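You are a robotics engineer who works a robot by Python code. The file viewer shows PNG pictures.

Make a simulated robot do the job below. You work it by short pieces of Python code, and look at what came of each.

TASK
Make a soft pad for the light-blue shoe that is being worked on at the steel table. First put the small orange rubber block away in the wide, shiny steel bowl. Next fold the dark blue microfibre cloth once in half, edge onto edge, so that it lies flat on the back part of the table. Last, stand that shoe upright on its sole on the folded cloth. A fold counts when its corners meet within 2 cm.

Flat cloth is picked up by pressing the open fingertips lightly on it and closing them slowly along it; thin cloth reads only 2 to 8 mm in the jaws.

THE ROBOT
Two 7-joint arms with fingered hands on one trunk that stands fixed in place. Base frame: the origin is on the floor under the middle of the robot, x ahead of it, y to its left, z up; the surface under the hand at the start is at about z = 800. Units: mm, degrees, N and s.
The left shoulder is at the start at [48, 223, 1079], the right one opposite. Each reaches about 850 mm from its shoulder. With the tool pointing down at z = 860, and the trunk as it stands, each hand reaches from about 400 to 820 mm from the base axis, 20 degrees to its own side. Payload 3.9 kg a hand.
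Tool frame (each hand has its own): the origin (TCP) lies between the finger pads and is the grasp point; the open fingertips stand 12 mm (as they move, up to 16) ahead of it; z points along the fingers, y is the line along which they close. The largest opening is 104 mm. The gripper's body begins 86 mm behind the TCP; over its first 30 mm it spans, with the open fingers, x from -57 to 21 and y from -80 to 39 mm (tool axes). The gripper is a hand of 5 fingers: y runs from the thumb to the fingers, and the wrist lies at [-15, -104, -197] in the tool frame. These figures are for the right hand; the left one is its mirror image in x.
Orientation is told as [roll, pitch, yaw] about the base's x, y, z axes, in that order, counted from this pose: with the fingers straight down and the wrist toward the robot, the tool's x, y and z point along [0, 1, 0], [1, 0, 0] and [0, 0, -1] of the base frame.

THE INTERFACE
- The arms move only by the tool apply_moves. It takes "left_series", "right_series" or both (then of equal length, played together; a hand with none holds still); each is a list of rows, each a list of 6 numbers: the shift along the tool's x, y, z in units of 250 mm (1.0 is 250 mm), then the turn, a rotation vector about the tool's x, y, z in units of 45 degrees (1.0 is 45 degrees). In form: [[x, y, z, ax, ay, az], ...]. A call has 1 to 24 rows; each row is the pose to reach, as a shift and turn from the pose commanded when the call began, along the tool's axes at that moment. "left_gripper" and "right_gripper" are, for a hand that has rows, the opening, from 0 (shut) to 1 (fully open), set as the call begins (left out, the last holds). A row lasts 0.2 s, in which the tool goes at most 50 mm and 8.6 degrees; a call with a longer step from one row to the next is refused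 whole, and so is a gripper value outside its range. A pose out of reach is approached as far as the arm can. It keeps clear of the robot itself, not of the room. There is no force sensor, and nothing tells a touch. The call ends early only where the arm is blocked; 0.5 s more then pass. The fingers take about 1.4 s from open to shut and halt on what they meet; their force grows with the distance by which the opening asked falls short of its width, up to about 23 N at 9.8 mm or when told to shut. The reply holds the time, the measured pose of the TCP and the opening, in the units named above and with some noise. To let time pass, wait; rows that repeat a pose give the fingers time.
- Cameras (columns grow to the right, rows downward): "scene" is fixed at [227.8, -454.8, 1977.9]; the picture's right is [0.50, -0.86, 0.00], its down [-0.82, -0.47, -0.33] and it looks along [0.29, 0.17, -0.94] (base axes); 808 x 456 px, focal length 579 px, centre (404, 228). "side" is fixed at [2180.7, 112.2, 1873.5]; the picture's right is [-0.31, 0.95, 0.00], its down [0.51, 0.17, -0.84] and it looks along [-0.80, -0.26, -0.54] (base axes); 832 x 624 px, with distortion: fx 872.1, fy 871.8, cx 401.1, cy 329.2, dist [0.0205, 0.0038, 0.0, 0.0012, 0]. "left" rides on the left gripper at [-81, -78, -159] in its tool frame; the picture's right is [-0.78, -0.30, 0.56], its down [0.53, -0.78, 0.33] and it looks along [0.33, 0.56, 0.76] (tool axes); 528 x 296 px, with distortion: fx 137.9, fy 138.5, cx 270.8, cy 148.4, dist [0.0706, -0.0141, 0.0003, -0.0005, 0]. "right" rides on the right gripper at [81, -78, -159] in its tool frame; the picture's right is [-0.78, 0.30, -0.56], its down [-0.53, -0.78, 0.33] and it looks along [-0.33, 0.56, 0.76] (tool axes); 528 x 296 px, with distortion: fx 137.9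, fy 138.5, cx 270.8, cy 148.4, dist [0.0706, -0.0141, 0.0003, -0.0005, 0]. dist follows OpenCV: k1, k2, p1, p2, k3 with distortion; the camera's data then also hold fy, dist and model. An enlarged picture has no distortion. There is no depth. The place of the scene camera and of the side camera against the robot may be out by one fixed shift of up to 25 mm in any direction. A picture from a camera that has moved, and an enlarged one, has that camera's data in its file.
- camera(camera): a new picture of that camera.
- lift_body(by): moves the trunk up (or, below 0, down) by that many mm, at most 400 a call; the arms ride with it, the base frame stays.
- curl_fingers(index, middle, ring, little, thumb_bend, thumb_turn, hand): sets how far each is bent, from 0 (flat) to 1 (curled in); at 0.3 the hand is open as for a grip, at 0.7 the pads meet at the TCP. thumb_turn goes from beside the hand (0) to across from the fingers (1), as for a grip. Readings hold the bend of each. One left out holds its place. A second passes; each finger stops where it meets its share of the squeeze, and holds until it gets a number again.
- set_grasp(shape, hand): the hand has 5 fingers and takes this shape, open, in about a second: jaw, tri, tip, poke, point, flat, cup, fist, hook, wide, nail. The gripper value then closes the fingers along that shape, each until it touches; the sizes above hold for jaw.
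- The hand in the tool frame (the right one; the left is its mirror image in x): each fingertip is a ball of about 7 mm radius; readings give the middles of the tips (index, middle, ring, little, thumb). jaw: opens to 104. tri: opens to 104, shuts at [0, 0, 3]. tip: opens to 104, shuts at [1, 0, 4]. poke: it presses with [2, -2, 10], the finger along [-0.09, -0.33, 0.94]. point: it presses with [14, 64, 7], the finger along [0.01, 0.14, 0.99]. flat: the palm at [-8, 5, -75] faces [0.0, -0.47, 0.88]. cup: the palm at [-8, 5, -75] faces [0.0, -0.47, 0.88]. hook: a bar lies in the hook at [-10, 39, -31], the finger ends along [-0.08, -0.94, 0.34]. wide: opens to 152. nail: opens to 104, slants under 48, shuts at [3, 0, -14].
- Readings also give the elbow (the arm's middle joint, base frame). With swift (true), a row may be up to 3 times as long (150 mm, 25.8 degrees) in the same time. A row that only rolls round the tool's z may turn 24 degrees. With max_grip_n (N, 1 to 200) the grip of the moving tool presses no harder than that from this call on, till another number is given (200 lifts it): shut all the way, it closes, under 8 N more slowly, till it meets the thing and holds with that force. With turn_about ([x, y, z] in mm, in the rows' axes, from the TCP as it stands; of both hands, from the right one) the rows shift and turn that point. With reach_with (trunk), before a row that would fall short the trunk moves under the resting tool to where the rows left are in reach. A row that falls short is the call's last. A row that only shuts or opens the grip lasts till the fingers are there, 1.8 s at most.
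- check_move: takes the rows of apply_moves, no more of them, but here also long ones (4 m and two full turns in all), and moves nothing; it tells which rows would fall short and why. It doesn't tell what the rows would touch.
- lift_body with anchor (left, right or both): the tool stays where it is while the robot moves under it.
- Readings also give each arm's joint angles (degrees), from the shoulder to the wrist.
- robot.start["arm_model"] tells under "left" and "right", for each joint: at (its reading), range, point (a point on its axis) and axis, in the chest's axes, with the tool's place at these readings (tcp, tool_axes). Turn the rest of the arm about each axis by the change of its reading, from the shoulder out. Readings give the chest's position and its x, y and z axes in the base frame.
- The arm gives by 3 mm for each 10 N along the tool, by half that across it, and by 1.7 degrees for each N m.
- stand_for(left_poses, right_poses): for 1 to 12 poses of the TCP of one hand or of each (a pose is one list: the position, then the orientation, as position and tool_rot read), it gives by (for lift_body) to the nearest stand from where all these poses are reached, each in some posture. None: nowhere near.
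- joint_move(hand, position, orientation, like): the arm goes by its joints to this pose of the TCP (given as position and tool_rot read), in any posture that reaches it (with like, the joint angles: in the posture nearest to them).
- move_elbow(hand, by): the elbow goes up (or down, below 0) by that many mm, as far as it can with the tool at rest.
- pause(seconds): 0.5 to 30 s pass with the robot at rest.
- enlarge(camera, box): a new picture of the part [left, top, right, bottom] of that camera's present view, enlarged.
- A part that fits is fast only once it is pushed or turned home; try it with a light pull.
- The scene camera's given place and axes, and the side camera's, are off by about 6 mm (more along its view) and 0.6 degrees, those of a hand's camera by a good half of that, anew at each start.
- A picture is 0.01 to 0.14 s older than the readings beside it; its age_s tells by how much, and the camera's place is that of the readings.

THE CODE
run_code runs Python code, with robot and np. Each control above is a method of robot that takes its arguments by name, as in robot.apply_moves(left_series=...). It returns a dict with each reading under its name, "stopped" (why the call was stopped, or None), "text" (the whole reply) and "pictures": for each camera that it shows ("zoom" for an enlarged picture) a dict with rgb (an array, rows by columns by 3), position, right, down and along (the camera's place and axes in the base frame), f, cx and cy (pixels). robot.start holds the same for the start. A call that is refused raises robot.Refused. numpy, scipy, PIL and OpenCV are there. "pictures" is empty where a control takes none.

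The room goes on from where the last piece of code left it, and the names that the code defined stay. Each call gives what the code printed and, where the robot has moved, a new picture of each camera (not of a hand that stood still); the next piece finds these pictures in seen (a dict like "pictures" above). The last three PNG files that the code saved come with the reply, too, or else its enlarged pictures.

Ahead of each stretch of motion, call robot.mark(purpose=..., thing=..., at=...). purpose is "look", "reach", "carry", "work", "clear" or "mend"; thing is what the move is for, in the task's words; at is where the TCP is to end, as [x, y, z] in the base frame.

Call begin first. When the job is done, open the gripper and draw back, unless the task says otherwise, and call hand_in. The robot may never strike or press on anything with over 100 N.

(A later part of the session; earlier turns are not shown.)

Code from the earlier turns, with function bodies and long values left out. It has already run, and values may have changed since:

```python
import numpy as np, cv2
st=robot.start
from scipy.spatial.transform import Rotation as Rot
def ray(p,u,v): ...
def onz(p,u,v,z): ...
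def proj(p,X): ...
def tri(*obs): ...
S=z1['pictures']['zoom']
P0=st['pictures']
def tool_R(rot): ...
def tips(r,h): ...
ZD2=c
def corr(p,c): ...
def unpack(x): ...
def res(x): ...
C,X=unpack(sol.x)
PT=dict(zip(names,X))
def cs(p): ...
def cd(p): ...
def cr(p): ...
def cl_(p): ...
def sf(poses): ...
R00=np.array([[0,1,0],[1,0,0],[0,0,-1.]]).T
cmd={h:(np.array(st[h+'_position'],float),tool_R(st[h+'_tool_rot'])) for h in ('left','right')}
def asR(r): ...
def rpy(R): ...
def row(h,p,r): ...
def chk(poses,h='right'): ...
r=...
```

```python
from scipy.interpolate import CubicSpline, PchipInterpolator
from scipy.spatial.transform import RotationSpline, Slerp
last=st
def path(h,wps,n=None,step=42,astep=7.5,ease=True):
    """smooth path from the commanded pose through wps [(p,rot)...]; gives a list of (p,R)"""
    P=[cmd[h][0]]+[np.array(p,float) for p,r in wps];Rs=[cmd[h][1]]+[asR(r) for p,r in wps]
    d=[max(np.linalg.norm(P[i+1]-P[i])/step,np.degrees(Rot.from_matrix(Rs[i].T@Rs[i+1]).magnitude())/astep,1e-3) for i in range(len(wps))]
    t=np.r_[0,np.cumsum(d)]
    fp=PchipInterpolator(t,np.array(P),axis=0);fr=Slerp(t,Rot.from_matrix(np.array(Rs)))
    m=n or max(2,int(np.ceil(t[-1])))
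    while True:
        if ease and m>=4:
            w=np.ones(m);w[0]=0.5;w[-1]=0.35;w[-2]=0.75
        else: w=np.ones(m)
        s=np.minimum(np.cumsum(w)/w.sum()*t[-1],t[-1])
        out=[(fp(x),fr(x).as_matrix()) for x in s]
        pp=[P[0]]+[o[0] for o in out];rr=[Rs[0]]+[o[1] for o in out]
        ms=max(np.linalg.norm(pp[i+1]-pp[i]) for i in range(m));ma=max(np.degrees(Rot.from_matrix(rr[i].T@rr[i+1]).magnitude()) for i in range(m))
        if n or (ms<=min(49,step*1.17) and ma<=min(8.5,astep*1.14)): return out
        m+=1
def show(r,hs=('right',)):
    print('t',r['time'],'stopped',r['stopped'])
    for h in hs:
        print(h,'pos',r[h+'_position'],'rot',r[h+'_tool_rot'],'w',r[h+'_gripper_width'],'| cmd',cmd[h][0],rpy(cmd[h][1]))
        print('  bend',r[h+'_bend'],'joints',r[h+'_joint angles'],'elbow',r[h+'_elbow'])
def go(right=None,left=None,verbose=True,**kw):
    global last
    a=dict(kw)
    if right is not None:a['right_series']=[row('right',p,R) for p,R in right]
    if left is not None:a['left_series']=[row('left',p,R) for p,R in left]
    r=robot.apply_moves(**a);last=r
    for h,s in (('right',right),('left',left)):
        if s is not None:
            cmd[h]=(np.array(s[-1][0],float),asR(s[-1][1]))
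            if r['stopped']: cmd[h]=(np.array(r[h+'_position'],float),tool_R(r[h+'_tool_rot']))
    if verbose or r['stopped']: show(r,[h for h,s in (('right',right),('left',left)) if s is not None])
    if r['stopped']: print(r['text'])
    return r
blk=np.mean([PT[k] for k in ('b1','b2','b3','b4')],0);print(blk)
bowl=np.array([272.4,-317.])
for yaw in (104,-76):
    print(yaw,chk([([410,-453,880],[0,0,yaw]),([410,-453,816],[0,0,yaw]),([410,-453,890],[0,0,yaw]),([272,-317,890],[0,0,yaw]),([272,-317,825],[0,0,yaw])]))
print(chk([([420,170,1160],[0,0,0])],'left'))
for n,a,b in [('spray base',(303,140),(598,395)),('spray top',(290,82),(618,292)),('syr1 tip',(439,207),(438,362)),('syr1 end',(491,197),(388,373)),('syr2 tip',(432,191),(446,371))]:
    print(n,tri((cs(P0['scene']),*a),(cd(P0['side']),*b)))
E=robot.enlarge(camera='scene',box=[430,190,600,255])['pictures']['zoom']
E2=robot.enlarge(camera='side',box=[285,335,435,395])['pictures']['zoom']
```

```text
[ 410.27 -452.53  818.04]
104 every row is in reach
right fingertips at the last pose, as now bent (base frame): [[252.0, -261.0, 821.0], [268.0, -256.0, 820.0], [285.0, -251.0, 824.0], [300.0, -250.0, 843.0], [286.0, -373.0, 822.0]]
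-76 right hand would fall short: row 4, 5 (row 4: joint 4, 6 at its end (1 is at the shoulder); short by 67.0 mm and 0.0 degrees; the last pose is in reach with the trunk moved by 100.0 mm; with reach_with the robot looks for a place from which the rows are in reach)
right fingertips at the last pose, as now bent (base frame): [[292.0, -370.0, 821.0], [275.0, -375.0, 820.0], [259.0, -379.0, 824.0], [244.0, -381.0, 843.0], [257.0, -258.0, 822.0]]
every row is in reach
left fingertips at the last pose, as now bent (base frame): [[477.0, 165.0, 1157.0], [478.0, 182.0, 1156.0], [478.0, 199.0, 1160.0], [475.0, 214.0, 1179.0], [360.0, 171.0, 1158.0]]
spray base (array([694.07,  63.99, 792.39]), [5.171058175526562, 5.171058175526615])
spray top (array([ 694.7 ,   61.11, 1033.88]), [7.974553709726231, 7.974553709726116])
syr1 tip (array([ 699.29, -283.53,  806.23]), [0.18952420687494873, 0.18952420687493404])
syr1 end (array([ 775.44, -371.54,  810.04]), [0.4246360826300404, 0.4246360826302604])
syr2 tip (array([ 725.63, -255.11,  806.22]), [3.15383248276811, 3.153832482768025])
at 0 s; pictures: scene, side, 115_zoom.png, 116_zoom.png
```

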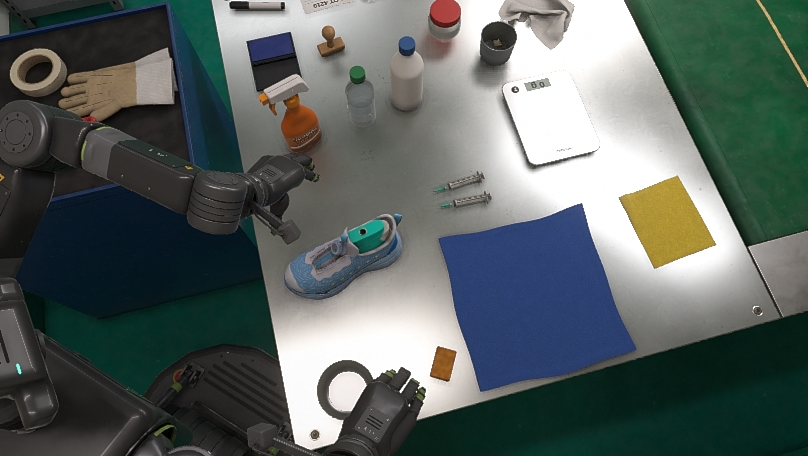

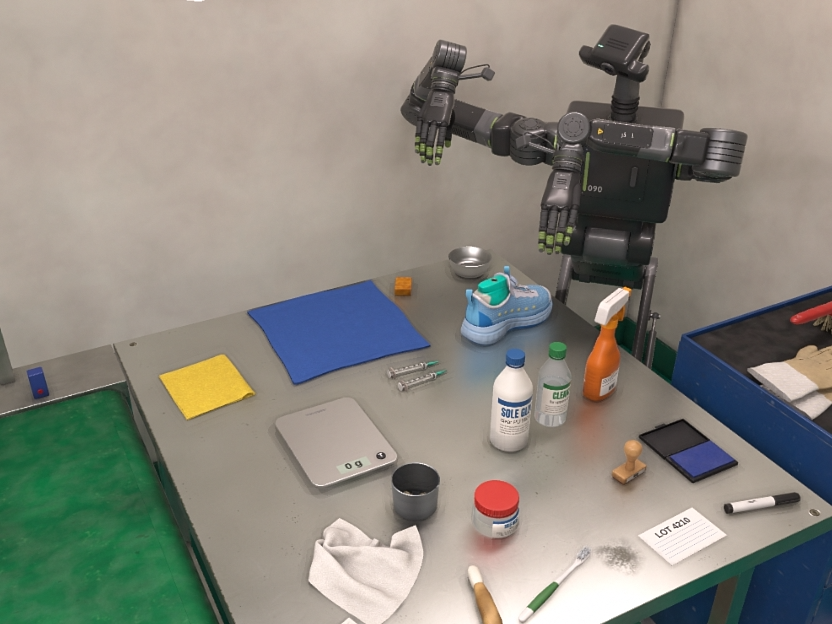

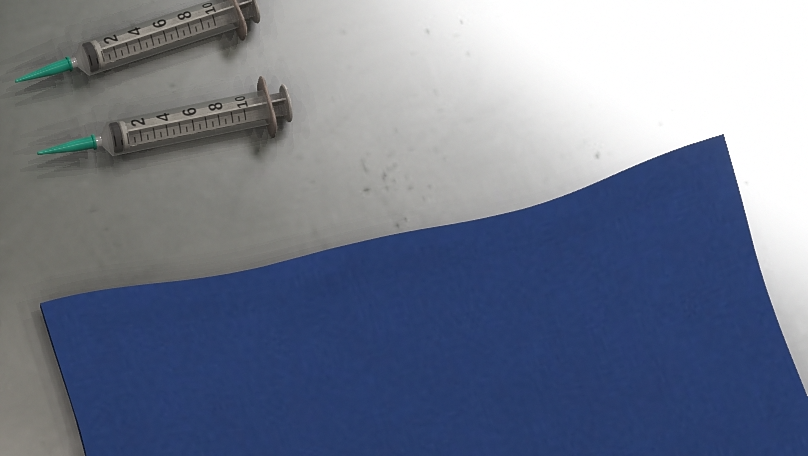

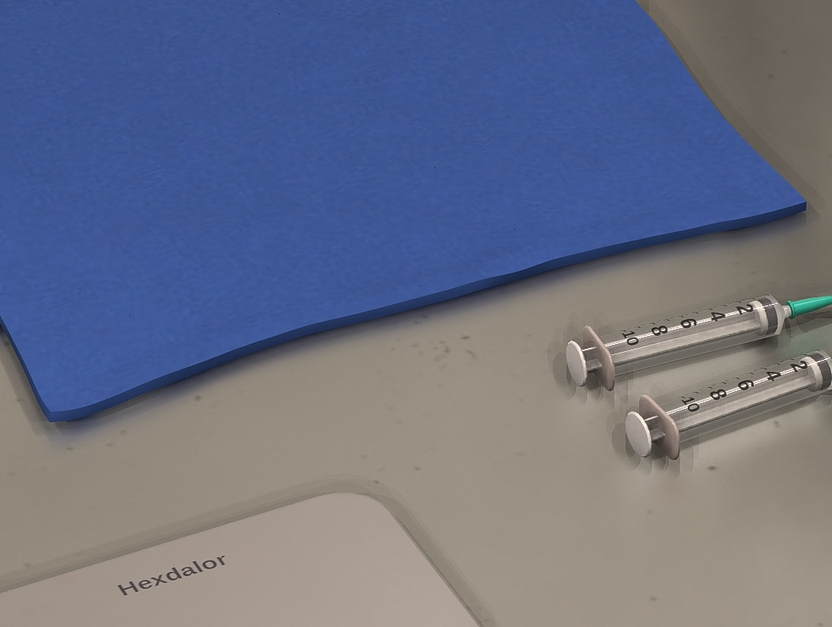

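```python
robot.mark(purpose='reach',thing='small orange rubber block',at=[410,-453,815])
r=robot.set_grasp(shape='tri',hand='right');print(r['right_fingertips'],r['right_bend'],r['right_gripper_width'])
pr=path('right',[([400,-450,950],[0,0,80]),([409,-453,868],[0,0,104])])
pl=path('left',[([420,170,1160],[0,0,0])],n=len(pr))
print(len(pr))
r=go(right=pr,left=pl,right_gripper=0.65)
print(r['right_fingertips'],r['chest position'])
```

```text
[[8.9, 58.3, 2.7], [-8.7, 59.2, 4.3], [-25.0, -6.9, -52.1], [-37.3, -8.0, -56.4], [0.3, -59.1, 1.4]] [0.31, 0.3, 0.93, 0.92, 0.3, 0.97] 101.9
14
t 5.0 stopped None
right pos [409.5, -450.2, 869.3] rot [-0.1, -0.2, 103.9] w 66.5 | cmd [ 409. -453.  868.] [  0.   0. 104.]
  bend [0.44, 0.44, 0.95, 0.96, 0.45, 0.99] joints [71.0, 74.2, -57.5, 77.6, 118.6, -101.8, -97.2] elbow [145.2, -531.8, 1042.1]
left pos [418.7, 171.4, 1159.6] rot [0.1, 0.1, -0.1] w 103.8 | cmd [ 420.  170. 1160.] [-0.  0.  0.]
  bend [0.3, 0.3, 0.3, 0.3, 0.3, 0.97] joints [131.5, 46.4, -74.7, 112.0, 93.1, -103.0, 65.6] elbow [243.5, 443.8, 1218.3]
[[7.3, 41.0, 2.8], [-7.7, 39.6, 4.7], [-25.1, -7.4, -55.0], [-35.6, -7.6, -62.8], [0.2, -40.8, 3.3]] [8.5, -1.7, 1084.7]
at 5 s; pictures: scene, right, left, side
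```

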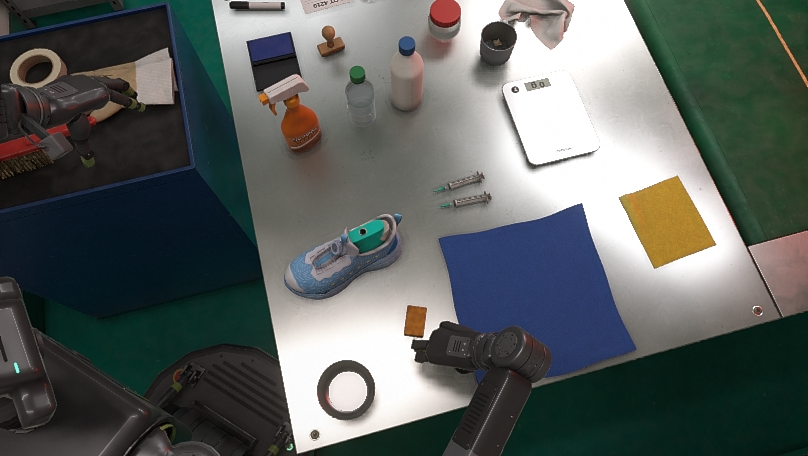

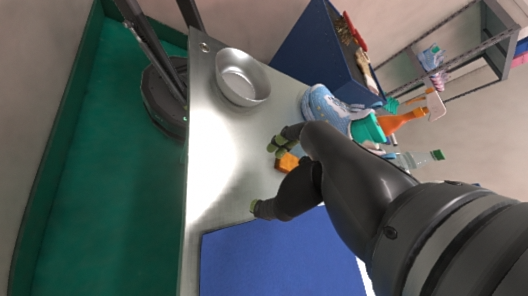

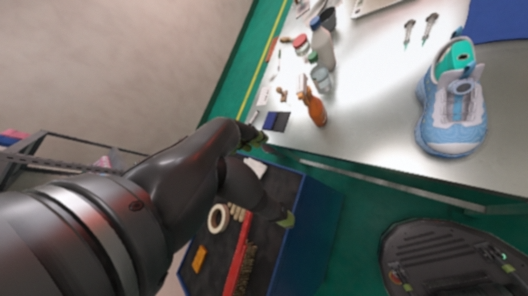

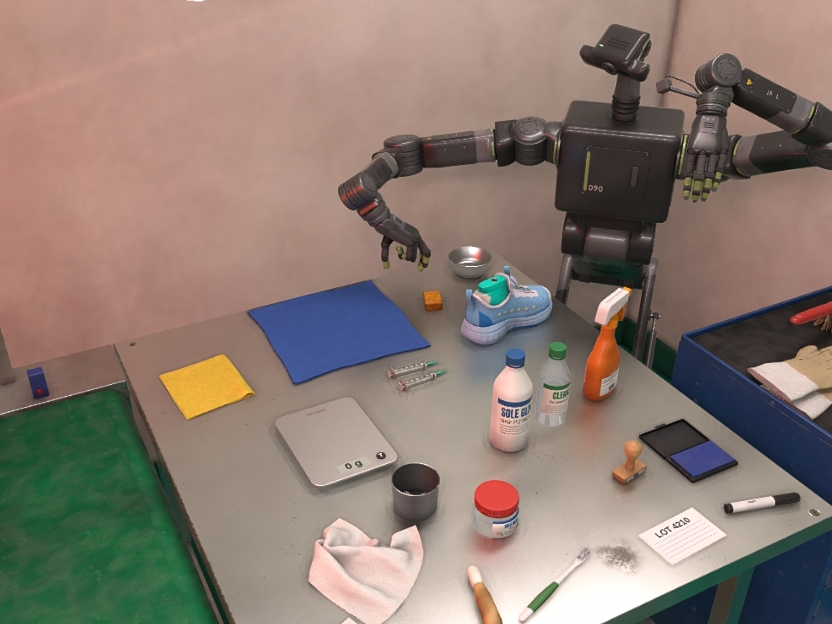

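```python
A=robot.enlarge(camera='scene',box=[375,291,455,351])['pictures']['zoom']
B=robot.enlarge(camera='side',box=[370,235,480,320])['pictures']['zoom']
Cc=robot.enlarge(camera='right',box=[230,115,340,225])['pictures']['zoom']
```

```text
at 5 s; pictures: 121_zoom.png, 122_zoom.png, 123_zoom.png
```

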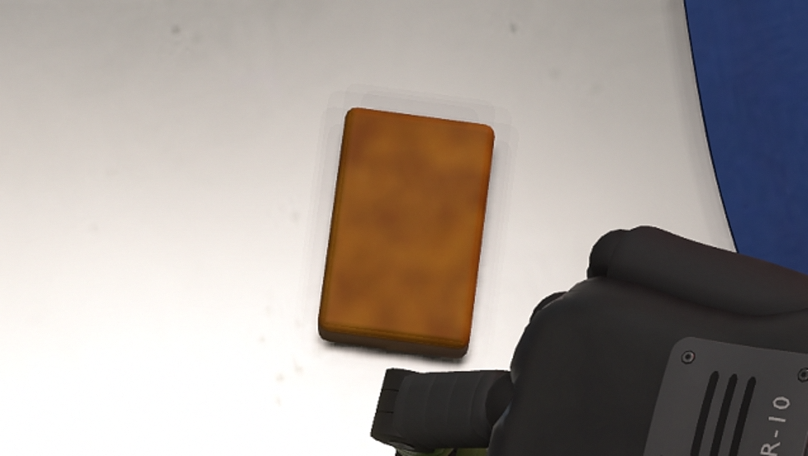

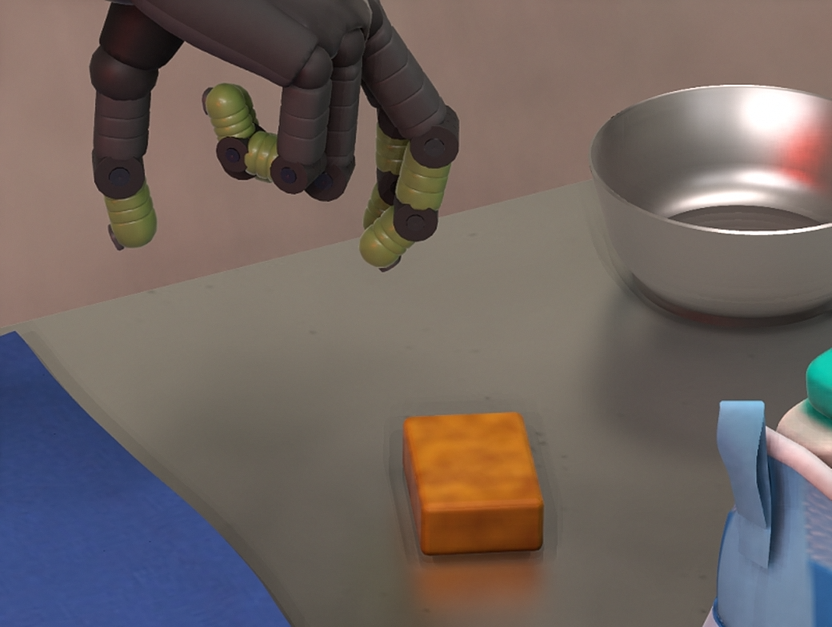

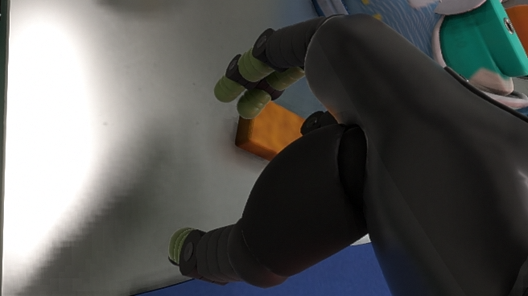

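```python
bb=[tri((cs(A),*a),(cd(B),*b)) for a,b in [((346,107),(543,505)),((496,126),(421,507)),((470,345),(403,416)),((320,327),(522,412))]]
for b in bb:print(b)
bb=np.array([b[0] for b in bb]);blk=bb.mean(0);d=(bb[0]-bb[3])+(bb[1]-bb[2]);print(blk,np.degrees(np.arctan2(d[1],d[0])))
print('bottom edge',[tri((cs(A),468,357),(cd(B),405,460))], onz(cd(B),480,553,801),onz(cd(B),480,506,820))
T=tips(last,'right');print(T);print(proj(cd(B),T));print(proj(cr(Cc),T));print(proj(cr(Cc),bb))
print(tri((cr(Cc),236,145),(cs(A),319,338)))
now=robot.camera(camera='scene')['pictures']['scene']
print(proj(cs(now),[PT[k] for k in ('nearL','farL','farR','hole')]))
```

```text
(array([ 475.3 , -334.3 ,  817.56]), [0.8086229088104042, 0.8086229088104588])
(array([ 490.52, -371.22,  818.93]), [0.4386361780458907, 0.43863617804600963])
(array([ 436.32, -393.45,  819.14]), [0.09682377119966308, 0.09682377119969017])
(array([ 420.83, -357.05,  818.34]), [0.10946313502904356, 0.10946313502918605])
[ 455.74 -364.    818.49] 22.48729233328266
bottom edge [(array([ 435.84, -393.19,  802.15]), [0.36030312693688527, 0.3603031269369565])] [ 483.91 -353.51  801.  ] [ 486.17 -353.2   820.  ]
[[ 392.57 -412.14  866.63]
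 [ 407.47 -409.89  864.75]
 [ 435.6  -451.56  924.32]
 [ 445.83 -449.26  932.14]
 [ 419.11 -489.84  865.86]]
[[387.77 220.37]
 [381.51 246.77]
 [234.69 105.64]
 [231.81  98.8 ]
 [140.25 225.89]]
[[235.79  87.85]
 [252.91 104.39]
 [342.98 172.83]
 [375.4  181.89]
 [197.23 233.8 ]]
[[311.3  119.33]
 [309.38 163.87]
 [250.99 136.8 ]
 [257.15  90.44]]
(array([ 441.27, -358.29,  753.59]), [14.93293369678874, 14.932933696788892])
[[439.31 238.02]
 [582.39 203.07]
 [636.11 348.84]
 [363.29 231.66]]
at 5 s; pictures: none, as the robot has not moved
```

```python
robot.mark(purpose='reach',thing='small orange rubber block',at=[456,-364,816])
pr=path('right',[([452,-373,852],[0,0,112]),([455.5,-365.5,835],[0,0,112.5]),([455.5,-365.5,815.5],[0,0,112.5])],step=30)
print(len(pr))
r=go(right=pr)
B=robot.enlarge(camera='side',box=[390,255,480,325])['pictures']['zoom']
```

```text
6
t 6.7 stopped None
right pos [456.1, -362.9, 814.6] rot [0.3, -0.1, 112.3] w 66.5 | cmd [ 455.5 -365.5  815.5] [  0.    0.  112.5]
  bend [0.44, 0.44, 0.95, 0.96, 0.45, 0.99] joints [70.9, 60.6, -61.3, 76.6, 113.2, -97.6, -96.6] elbow [209.2, -500.5, 1008.1]
at 7 s; pictures: scene, right, side, 126_zoom.png
```

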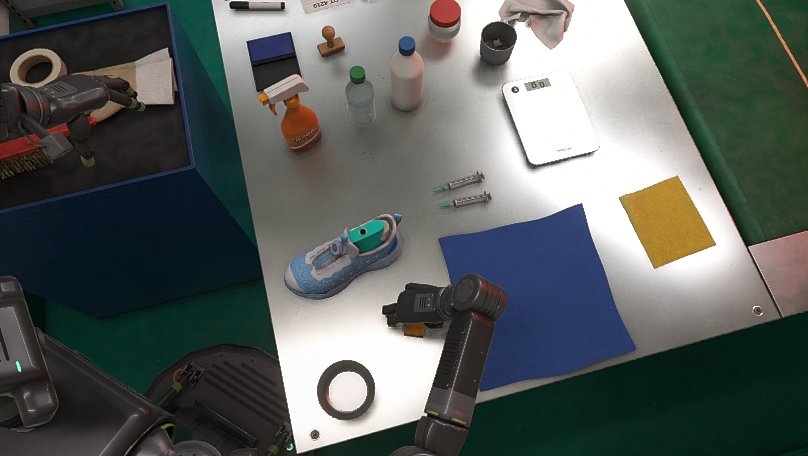

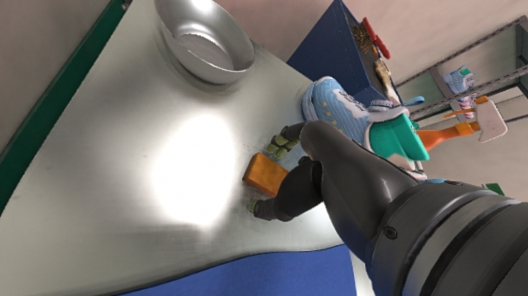

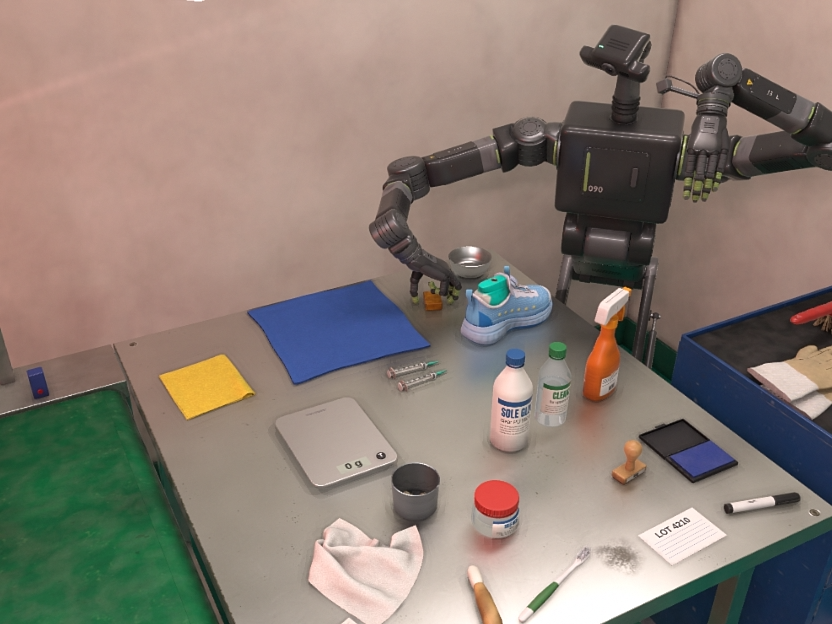

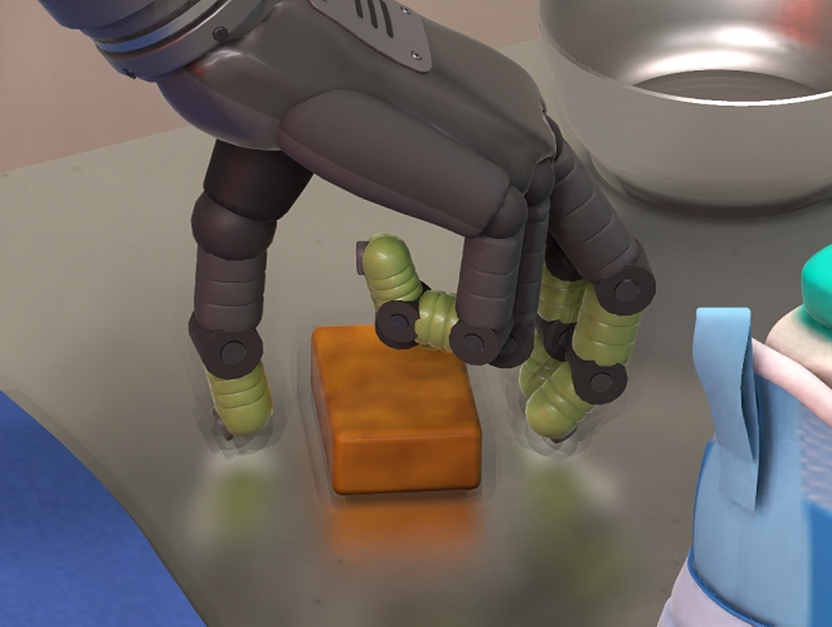

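```python
r=go(right=[cmd['right']],right_gripper=0.0,max_grip_n=10)
print(r['right_fingertips'])
if 30<r['right_gripper_width']<45:
    robot.mark(purpose='carry',thing='small orange rubber block',at=[274,-326,821])
    pr=path('right',[([448,-364,855],[0,0,112]),([370,-348,890],[0,0,106]),([290,-329,885],[0,0,100]),([274,-326,868],[0,0,100])],step=38)
    print(len(pr),chk(pr+[([274,-326,821],[0,0,100])]))
    r=go(right=pr)
    B=robot.enlarge(camera='side',box=[420,205,530,290])['pictures']['zoom']
    Cc=robot.enlarge(camera='right',box=[205,115,335,245])['pictures']['zoom']
```

```text
t 8.8 stopped None
right pos [456.0, -362.8, 815.0] rot [0.3, -0.1, 112.3] w 33.3 | cmd [ 455.5 -365.5  815.5] [  0.    0.  112.5]
  bend [0.57, 0.58, 0.99, 1.0, 0.56, 1.0] joints [70.9, 60.6, -61.3, 76.6, 113.2, -97.6, -96.6] elbow [209.2, -500.5, 1008.1]
[[8.2, 22.5, 3.3], [-8.8, 22.6, 4.6], [-25.3, -7.2, -61.5], [-35.8, -7.1, -67.1], [-0.2, -27.1, 3.2]]
8 every row is in reach
right fingertips at the last pose, as now bent (base frame): [[262.0, -303.0, 816.0], [279.0, -300.0, 816.0], [299.0, -327.0, 881.0], [310.0, -325.0, 887.0], [278.0, -351.0, 817.0]]
t 11.7 stopped None
right pos [274.3, -323.3, 865.6] rot [0.1, -0.2, 100.1] w 34.1 | cmd [ 274. -326.  868.] [  0.   0. 100.]
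  bend [0.57, 0.57, 1.0, 1.0, 0.56, 1.0] joints [61.8, 96.7, -60.4, 124.6, 126.6, -73.1, -79.0] elbow [35.4, -550.5, 1103.0]
at 12 s; pictures: scene, right, side, 131_zoom.png, 132_zoom.png
```

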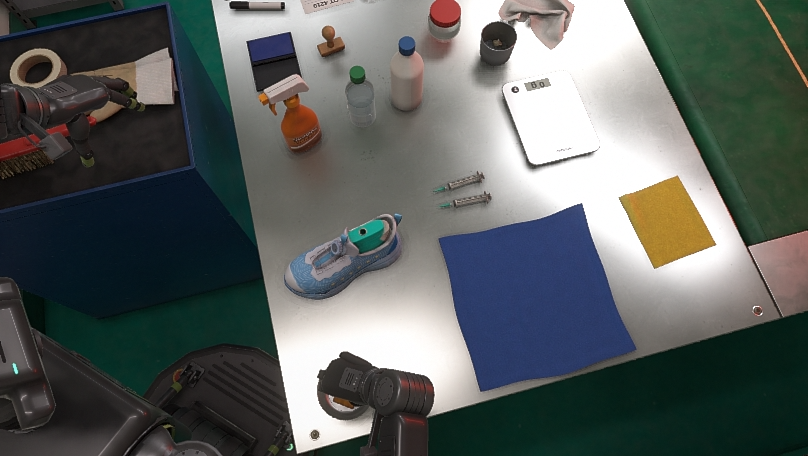

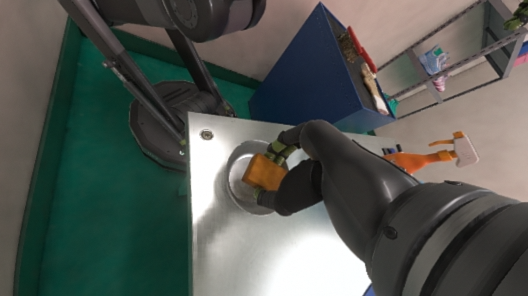

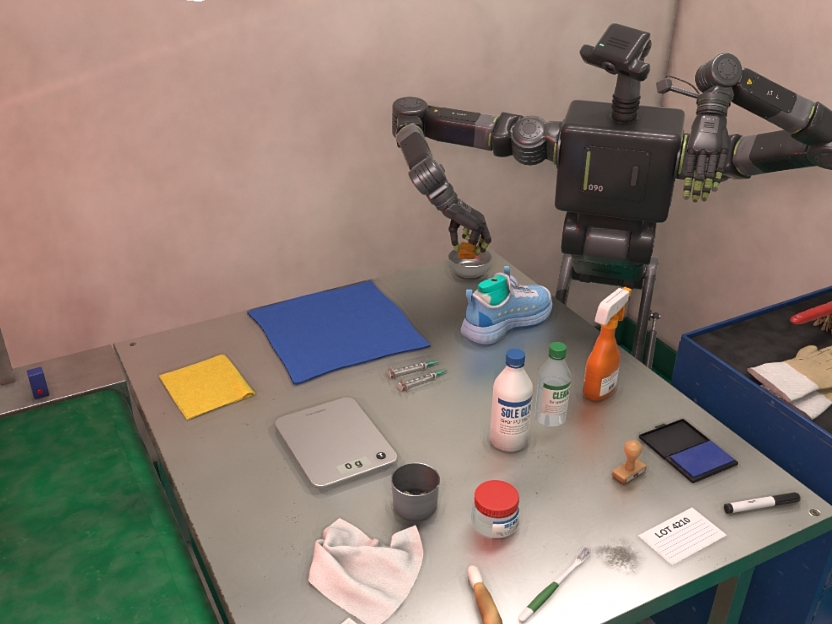

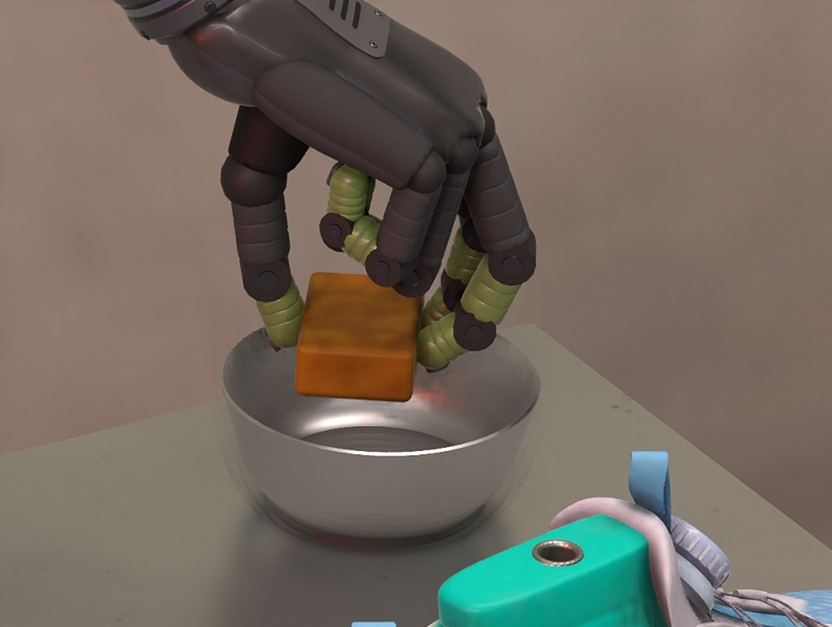

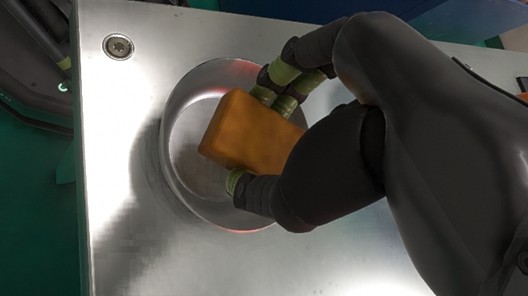

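```python
pr=path('right',[([273.5,-325.5,823],[0,0,100])],step=16)
r=go(right=pr)
robot.mark(purpose='clear',thing='small orange rubber block',at=[276,-328,880])
r=go(right=[cmd['right']],right_gripper=0.46)
B=robot.enlarge(camera='side',box=[420,205,530,290])['pictures']['zoom']
Cc=robot.enlarge(camera='right',box=[205,115,335,245])['pictures']['zoom']
```

```text
t 12.7 stopped None
right pos [274.2, -324.3, 823.0] rot [0.0, -0.3, 100.1] w 34.0 | cmd [ 273.5 -325.5  823. ] [  0.   0. 100.]
  bend [0.57, 0.57, 1.0, 1.0, 0.56, 1.0] joints [57.5, 95.4, -64.7, 123.4, 123.1, -67.2, -83.1] elbow [43.0, -550.4, 1093.5]
t 15.3 stopped None
right pos [274.1, -323.1, 821.8] rot [-0.1, -0.7, 100.1] w 51.8 | cmd [ 273.5 -325.5  823. ] [  0.   0. 100.]
  bend [0.52, 0.56, 0.95, 0.96, 0.42, 1.0] joints [57.4, 95.4, -64.8, 123.4, 123.5, -66.9, -83.5] elbow [43.0, -550.4, 1093.5]
at 15 s; pictures: scene, right, side, 136_zoom.png, 137_zoom.png
```

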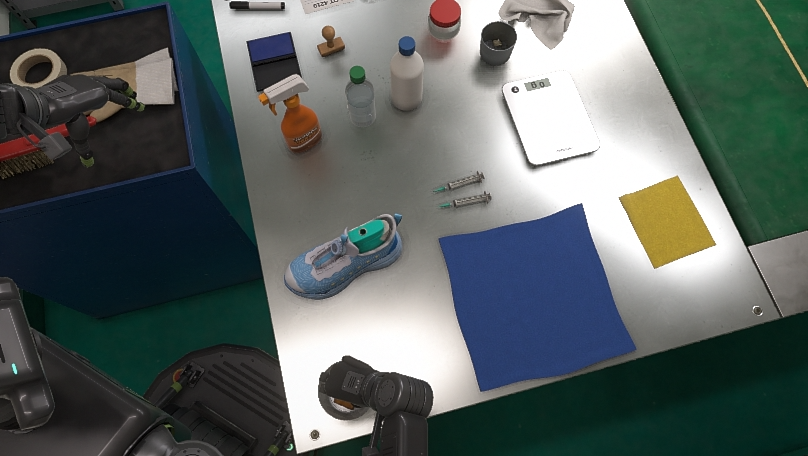

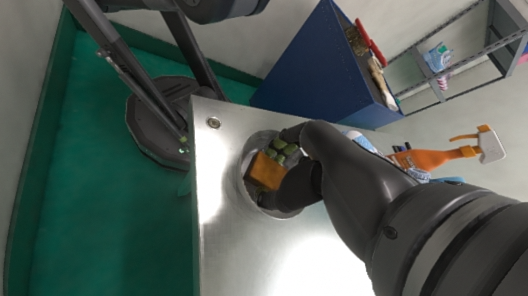

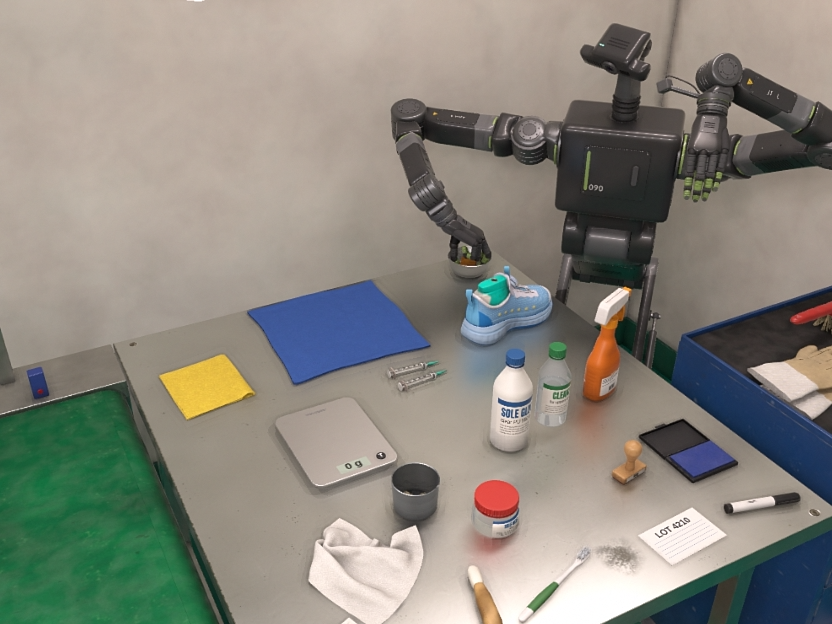

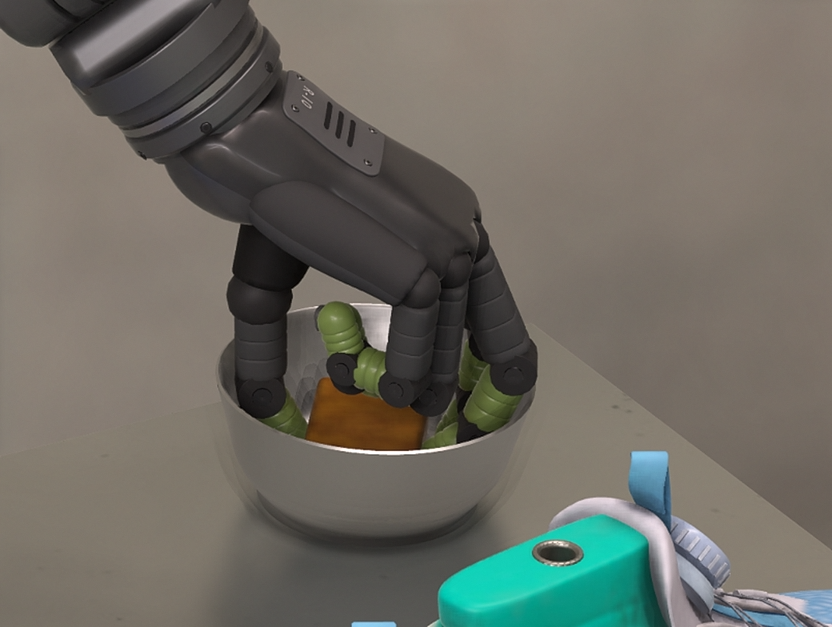

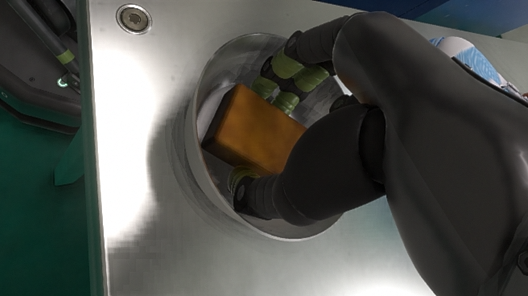

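```python
print(last['right_fingertips'])
pr=[(np.array([273.5,-325.5,z]),tool_R([0,0,100])) for z in (828,836,848,862)]
r=go(right=pr)
print(r['right_fingertips'])
B=robot.enlarge(camera='side',box=[420,205,530,290])['pictures']['zoom']
```

```text
[[8.9, 30.9, 4.3], [-9.4, 26.0, 3.7], [-25.1, -6.5, -55.6], [-36.1, -7.7, -61.9], [-0.2, -25.9, 3.1]]
t 16.6 stopped None
right pos [272.7, -325.1, 861.9] rot [0.0, -0.2, 100.1] w 37.2 | cmd [ 273.5 -325.5  862. ] [  0.   0. 100.]
  bend [0.57, 0.57, 0.97, 0.98, 0.54, 1.0] joints [64.3, 97.3, -63.3, 124.9, 126.5, -72.9, -79.7] elbow [32.7, -548.0, 1098.3]
[[8.9, 23.9, 4.2], [-8.9, 22.7, 4.2], [-25.3, -5.6, -58.6], [-35.8, -9.0, -64.1], [-0.1, -30.0, 2.9]]
at 17 s; pictures: scene, right, side, 140_zoom.png
```

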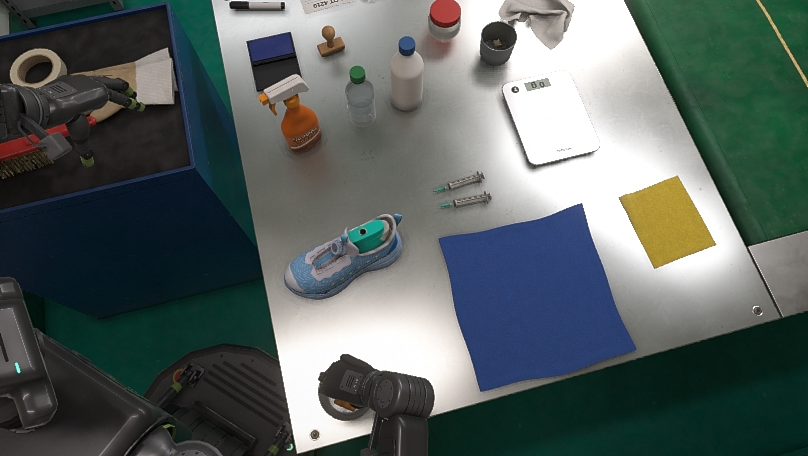

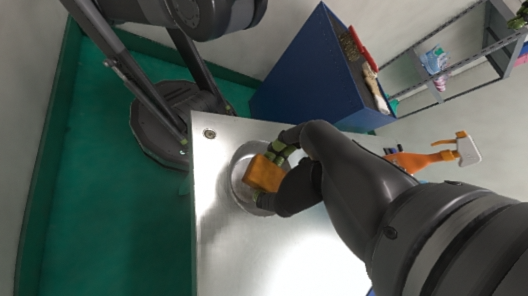

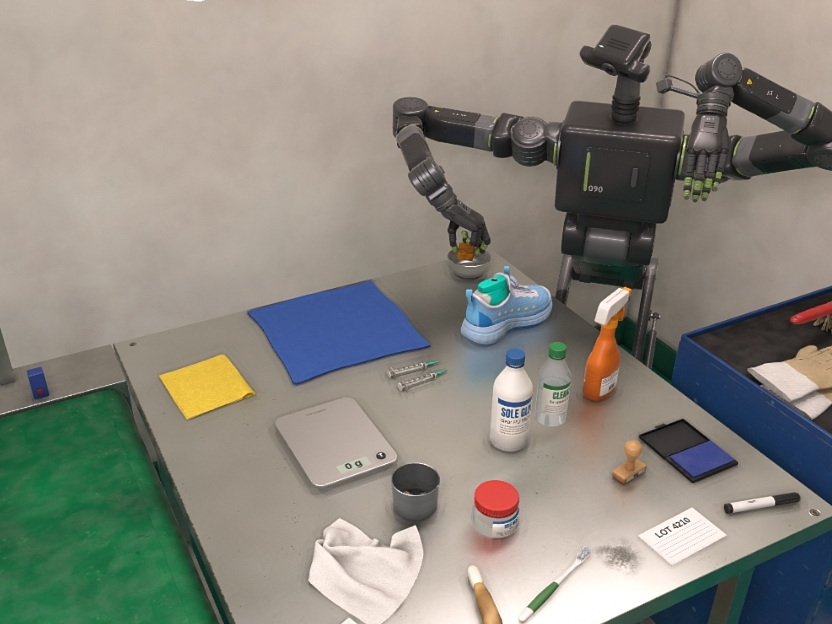

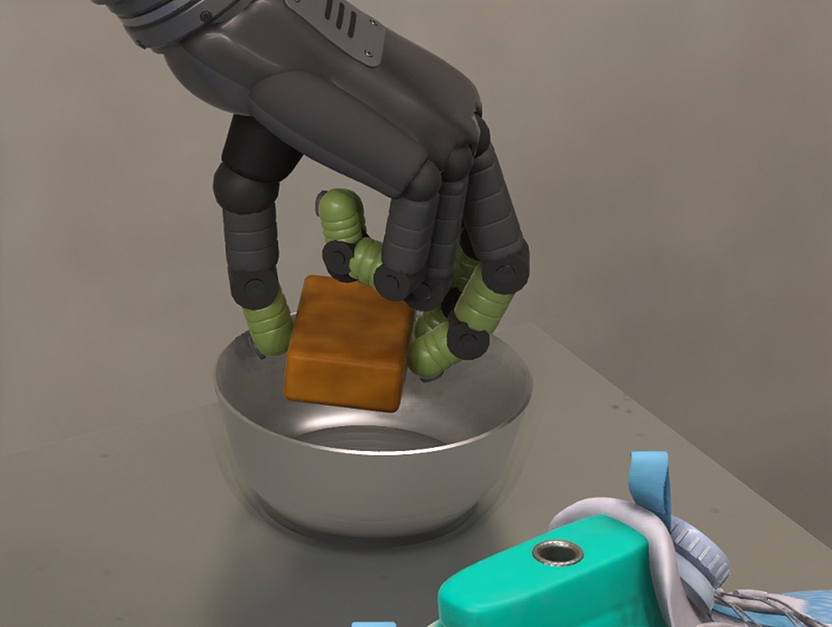

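```python
robot.mark(purpose='mend',thing='small orange rubber block',at=[273,-324,832])
pr=[(np.array([273,-324,z]),tool_R([0,0,100])) for z in (850,838,832)]
r=go(right=pr)
r=go(right=[cmd['right']],right_gripper=0.5)
print(r['right_fingertips'])
B=robot.enlarge(camera='side',box=[420,205,530,290])['pictures']['zoom']
Cc=robot.enlarge(camera='right',box=[205,115,335,245])['pictures']['zoom']
```

```text
t 17.7 stopped None
right pos [270.6, -324.0, 830.6] rot [0.1, -0.2, 100.1] w 37.1 | cmd [ 273. -324.  832.] [  0.   0. 100.]
  bend [0.57, 0.58, 0.96, 0.97, 0.54, 1.0] joints [61.3, 96.2, -66.4, 124.4, 123.7, -68.5, -82.1] elbow [38.2, -550.6, 1092.0]
t 20.2 stopped None
right pos [272.1, -322.6, 833.2] rot [0.0, -0.1, 100.1] w 50.6 | cmd [ 273. -324.  832.] [  0.   0. 100.]
  bend [0.5, 0.52, 0.95, 0.96, 0.51, 1.0] joints [61.4, 96.3, -66.2, 124.6, 123.7, -68.7, -81.8] elbow [39.4, -553.3, 1096.2]
[[8.9, 33.5, 3.8], [-9.7, 31.2, 3.7], [-25.2, -8.3, -55.7], [-37.0, -7.6, -62.0], [-0.2, -30.7, 2.1]]
at 20 s; pictures: scene, right, side, 144_zoom.png, 145_zoom.png
```

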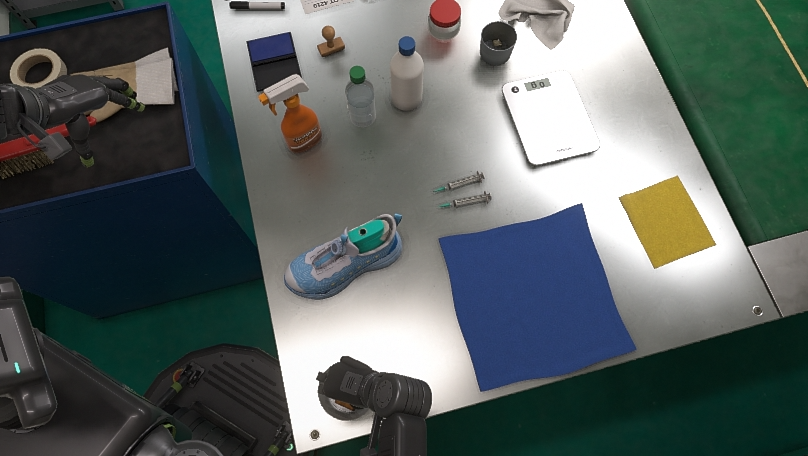

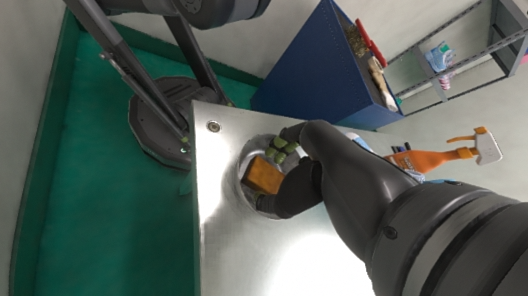

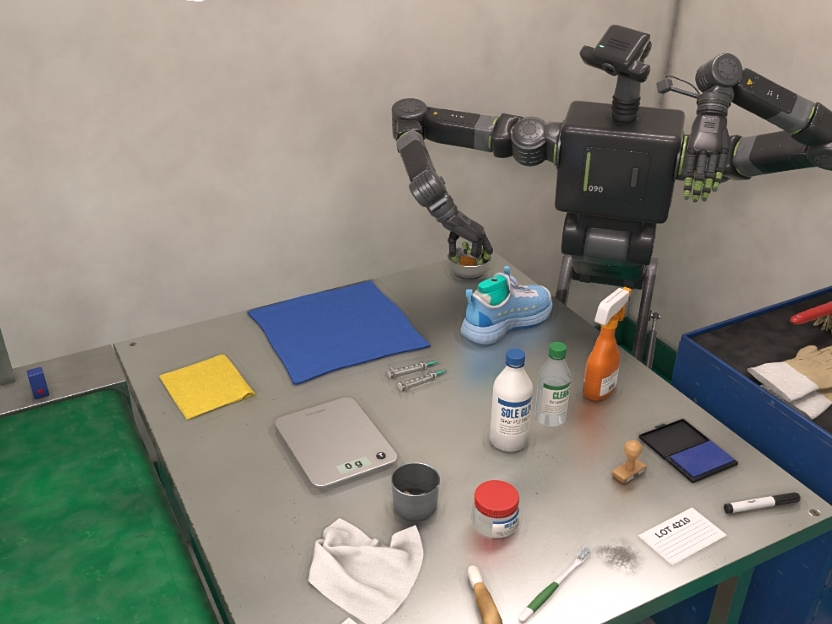

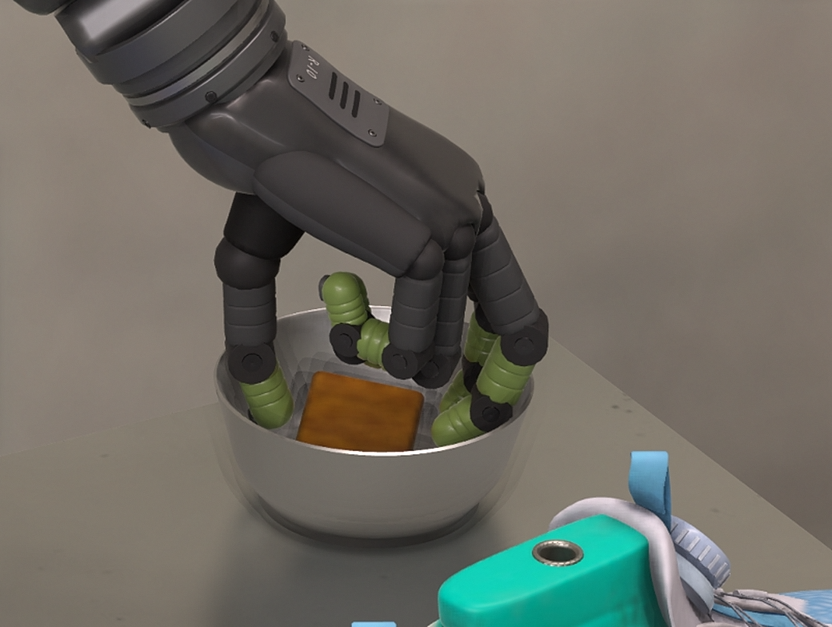

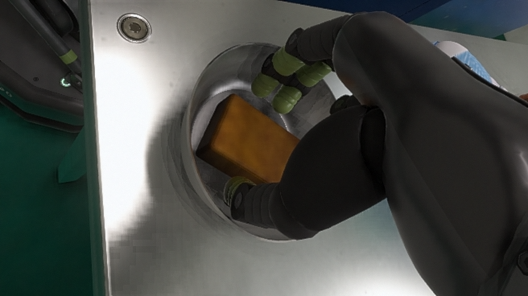

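```python
U=(PT['farL']-PT['nearL']+PT['farR']-PT['nearR']);U[2]=0;U/=np.linalg.norm(U)
V=np.array([-U[1],U[0],0]);O=PT['nearR'].copy();O[2]=0
def uv(X): X=np.atleast_2d(X)-O;return np.c_[X@U,X@V,X[:,2]]
def W(u,v,z): return O+u*U+v*V+np.array([0,0,z])
YAW=np.degrees(np.arctan2(V[1],V[0]));print(U,V,YAW)
for k in ('nearL','farL','farR','nearR'):print(k,uv(PT[k]))
def clothmask(p):
    hsv=cv2.cvtColor(p['rgb'],cv2.COLOR_RGB2HSV);m=((hsv[...,0]>104)&(hsv[...,0]<125)&(hsv[...,1]>120)).astype(np.uint8)
    m=cv2.morphologyEx(m,cv2.MORPH_OPEN,np.ones((3,3),np.uint8))
    return m
def outline(p,pc,z=805):
    m=clothmask(p);c=max(cv2.findContours(m,cv2.RETR_EXTERNAL,cv2.CHAIN_APPROX_NONE)[0],key=cv2.contourArea)[:,0]
    return uv(np.array([onz(pc,a,b,z) for a,b in c]))
ol=outline(S,cs(S))
for u0 in range(20,320,30):
    q=ol[np.abs(ol[:,0]-u0)<2];print(u0,q[:,1].min().round(1),q[:,1].max().round(1))
print('table edge',uv(onz(cs(S),420,400,801)),uv(onz(cs(S),790,293,801)))
robot.mark(purpose='clear',thing='small orange rubber block',at=[276,-328,880])
tgt=W(150,275,985);print(tgt)
pr=path('right',[([273,-325,862],[0,0,100]),([310,-340,905],[0,0,95]),(tgt,[-12,0,YAW])])
print(len(pr),chk(pr))
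```

```text
[ 0.7  -0.71  0.  ] [0.71 0.7  0.  ] 44.557174328264246
nearL [[  7.24 325.16 804.26]]
farL [[330.85 324.07 805.98]]
farR [[324.33   1.09 805.71]]
nearR [[  0.     0.   806.41]]
20 0.1 324.5
50 0.3 322.1
80 0.6 317.4
110 -2.4 316.2
140 -6.3 316.6
170 -9.0 316.1
200 -7.1 313.9
230 -3.8 313.0
260 -1.7 315.4
290 -1.1 320.4
table edge [[-28.98 -21.87 801.  ]] [[432.55 -15.11 801.  ]]
[ 702.24 -455.41  985.  ]
14 right hand would fall short: row 14 (row 14: the arm is stretched; short by 8.0 mm and 1.0 degrees; the last pose is in reach with the trunk moved by -50.0 mm; with reach_with the robot looks for a place from which the rows are in reach)
right fingertips at the last pose, as now bent (base frame): [[720.0, -425.0, 978.0], [731.0, -439.0, 982.0], [706.0, -467.0, 1044.0], [713.0, -476.0, 1052.0], [680.0, -476.0, 981.0]]
at 20 s; pictures: scene, side
```

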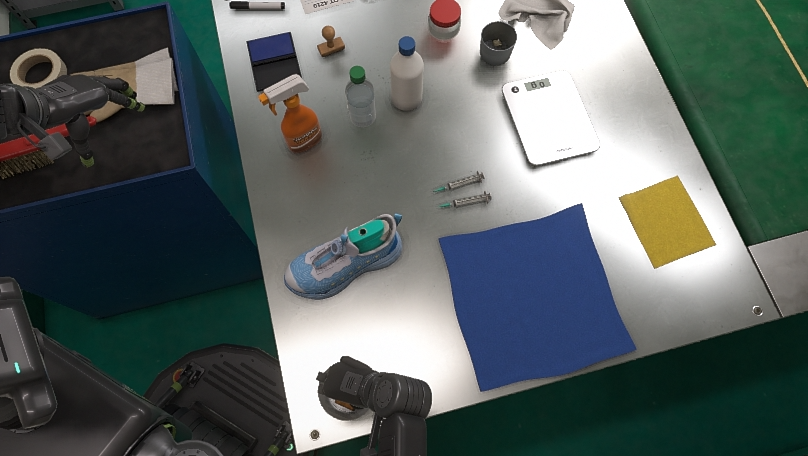

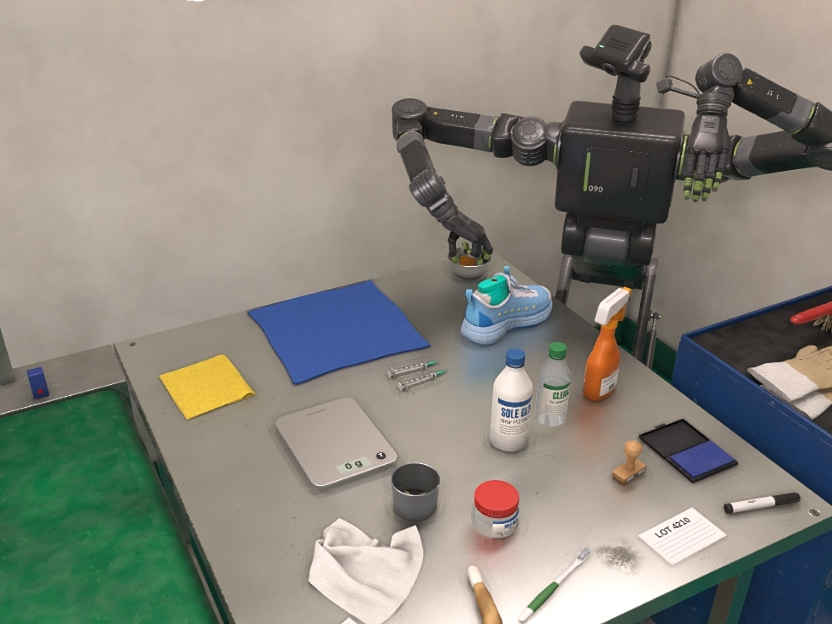

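```python
tgt=W(125,270,970)
pr=path('right',[([273,-325,862],[0,0,100]),([310,-340,905],[0,0,95]),(tgt,[-12,0,YAW])])
t=chk(pr);print(len(pr),t[:60])
if t.startswith('every'):
    robot.mark(purpose='reach',thing='dark blue microfibre cloth',at=[float(a) for a in W(168,290,813)])
    r=go(right=pr)
    r=robot.lift_body(by=-100);last=r
    for h in ('left','right'): cmd[h]=(np.array(r[h+'_position'],float),tool_R(r[h+'_tool_rot']))
    show(r,('right','left'));print(r['chest position'],r['chest axes'],r['trunk travel left (down, up)'])
```

```text
13 every row is in reach
right fingertips at the last pose, as 
t 24.0 stopped None
right pos [683.8, -441.7, 969.7] rot [-12.0, -0.2, 44.6] w 51.8 | cmd [ 681.13 -441.1   970.  ] [-12.     0.    44.56]
  bend [0.5, 0.5, 0.95, 0.96, 0.51, 1.0] joints [96.4, 41.6, -56.9, 36.4, 86.4, -76.9, -57.5] elbow [300.7, -426.1, 1084.4]
t 25.9 stopped None
right pos [679.0, -439.2, 873.6] rot [-11.9, -0.1, 44.6] w 51.7 | cmd [ 679.  -439.2  873.6] [-11.9  -0.1  44.6]
  bend [0.5, 0.5, 0.95, 0.96, 0.51, 1.0] joints [90.8, 43.8, -24.2, 57.9, 66.4, -91.7, -49.5] elbow [329.7, -445.2, 910.6]
left pos [417.7, 171.6, 1061.2] rot [-0.3, -0.1, 0.1] w 103.8 | cmd [ 417.7  171.6 1061.2] [-0.3 -0.1  0.1]
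  bend [0.3, 0.3, 0.3, 0.3, 0.3, 0.97] joints [136.0, 44.2, -58.6, 115.8, 95.9, -115.3, 71.5] elbow [303.2, 436.9, 1091.0]
[57.7, -0.5, 972.8] [[0.9548, 0.0002, -0.2974], [0.0, 1.0, 0.0007], [0.2974, -0.0007, 0.9548]] [-100.0, 291.0]
at 26 s; pictures: scene, right, left, side
```

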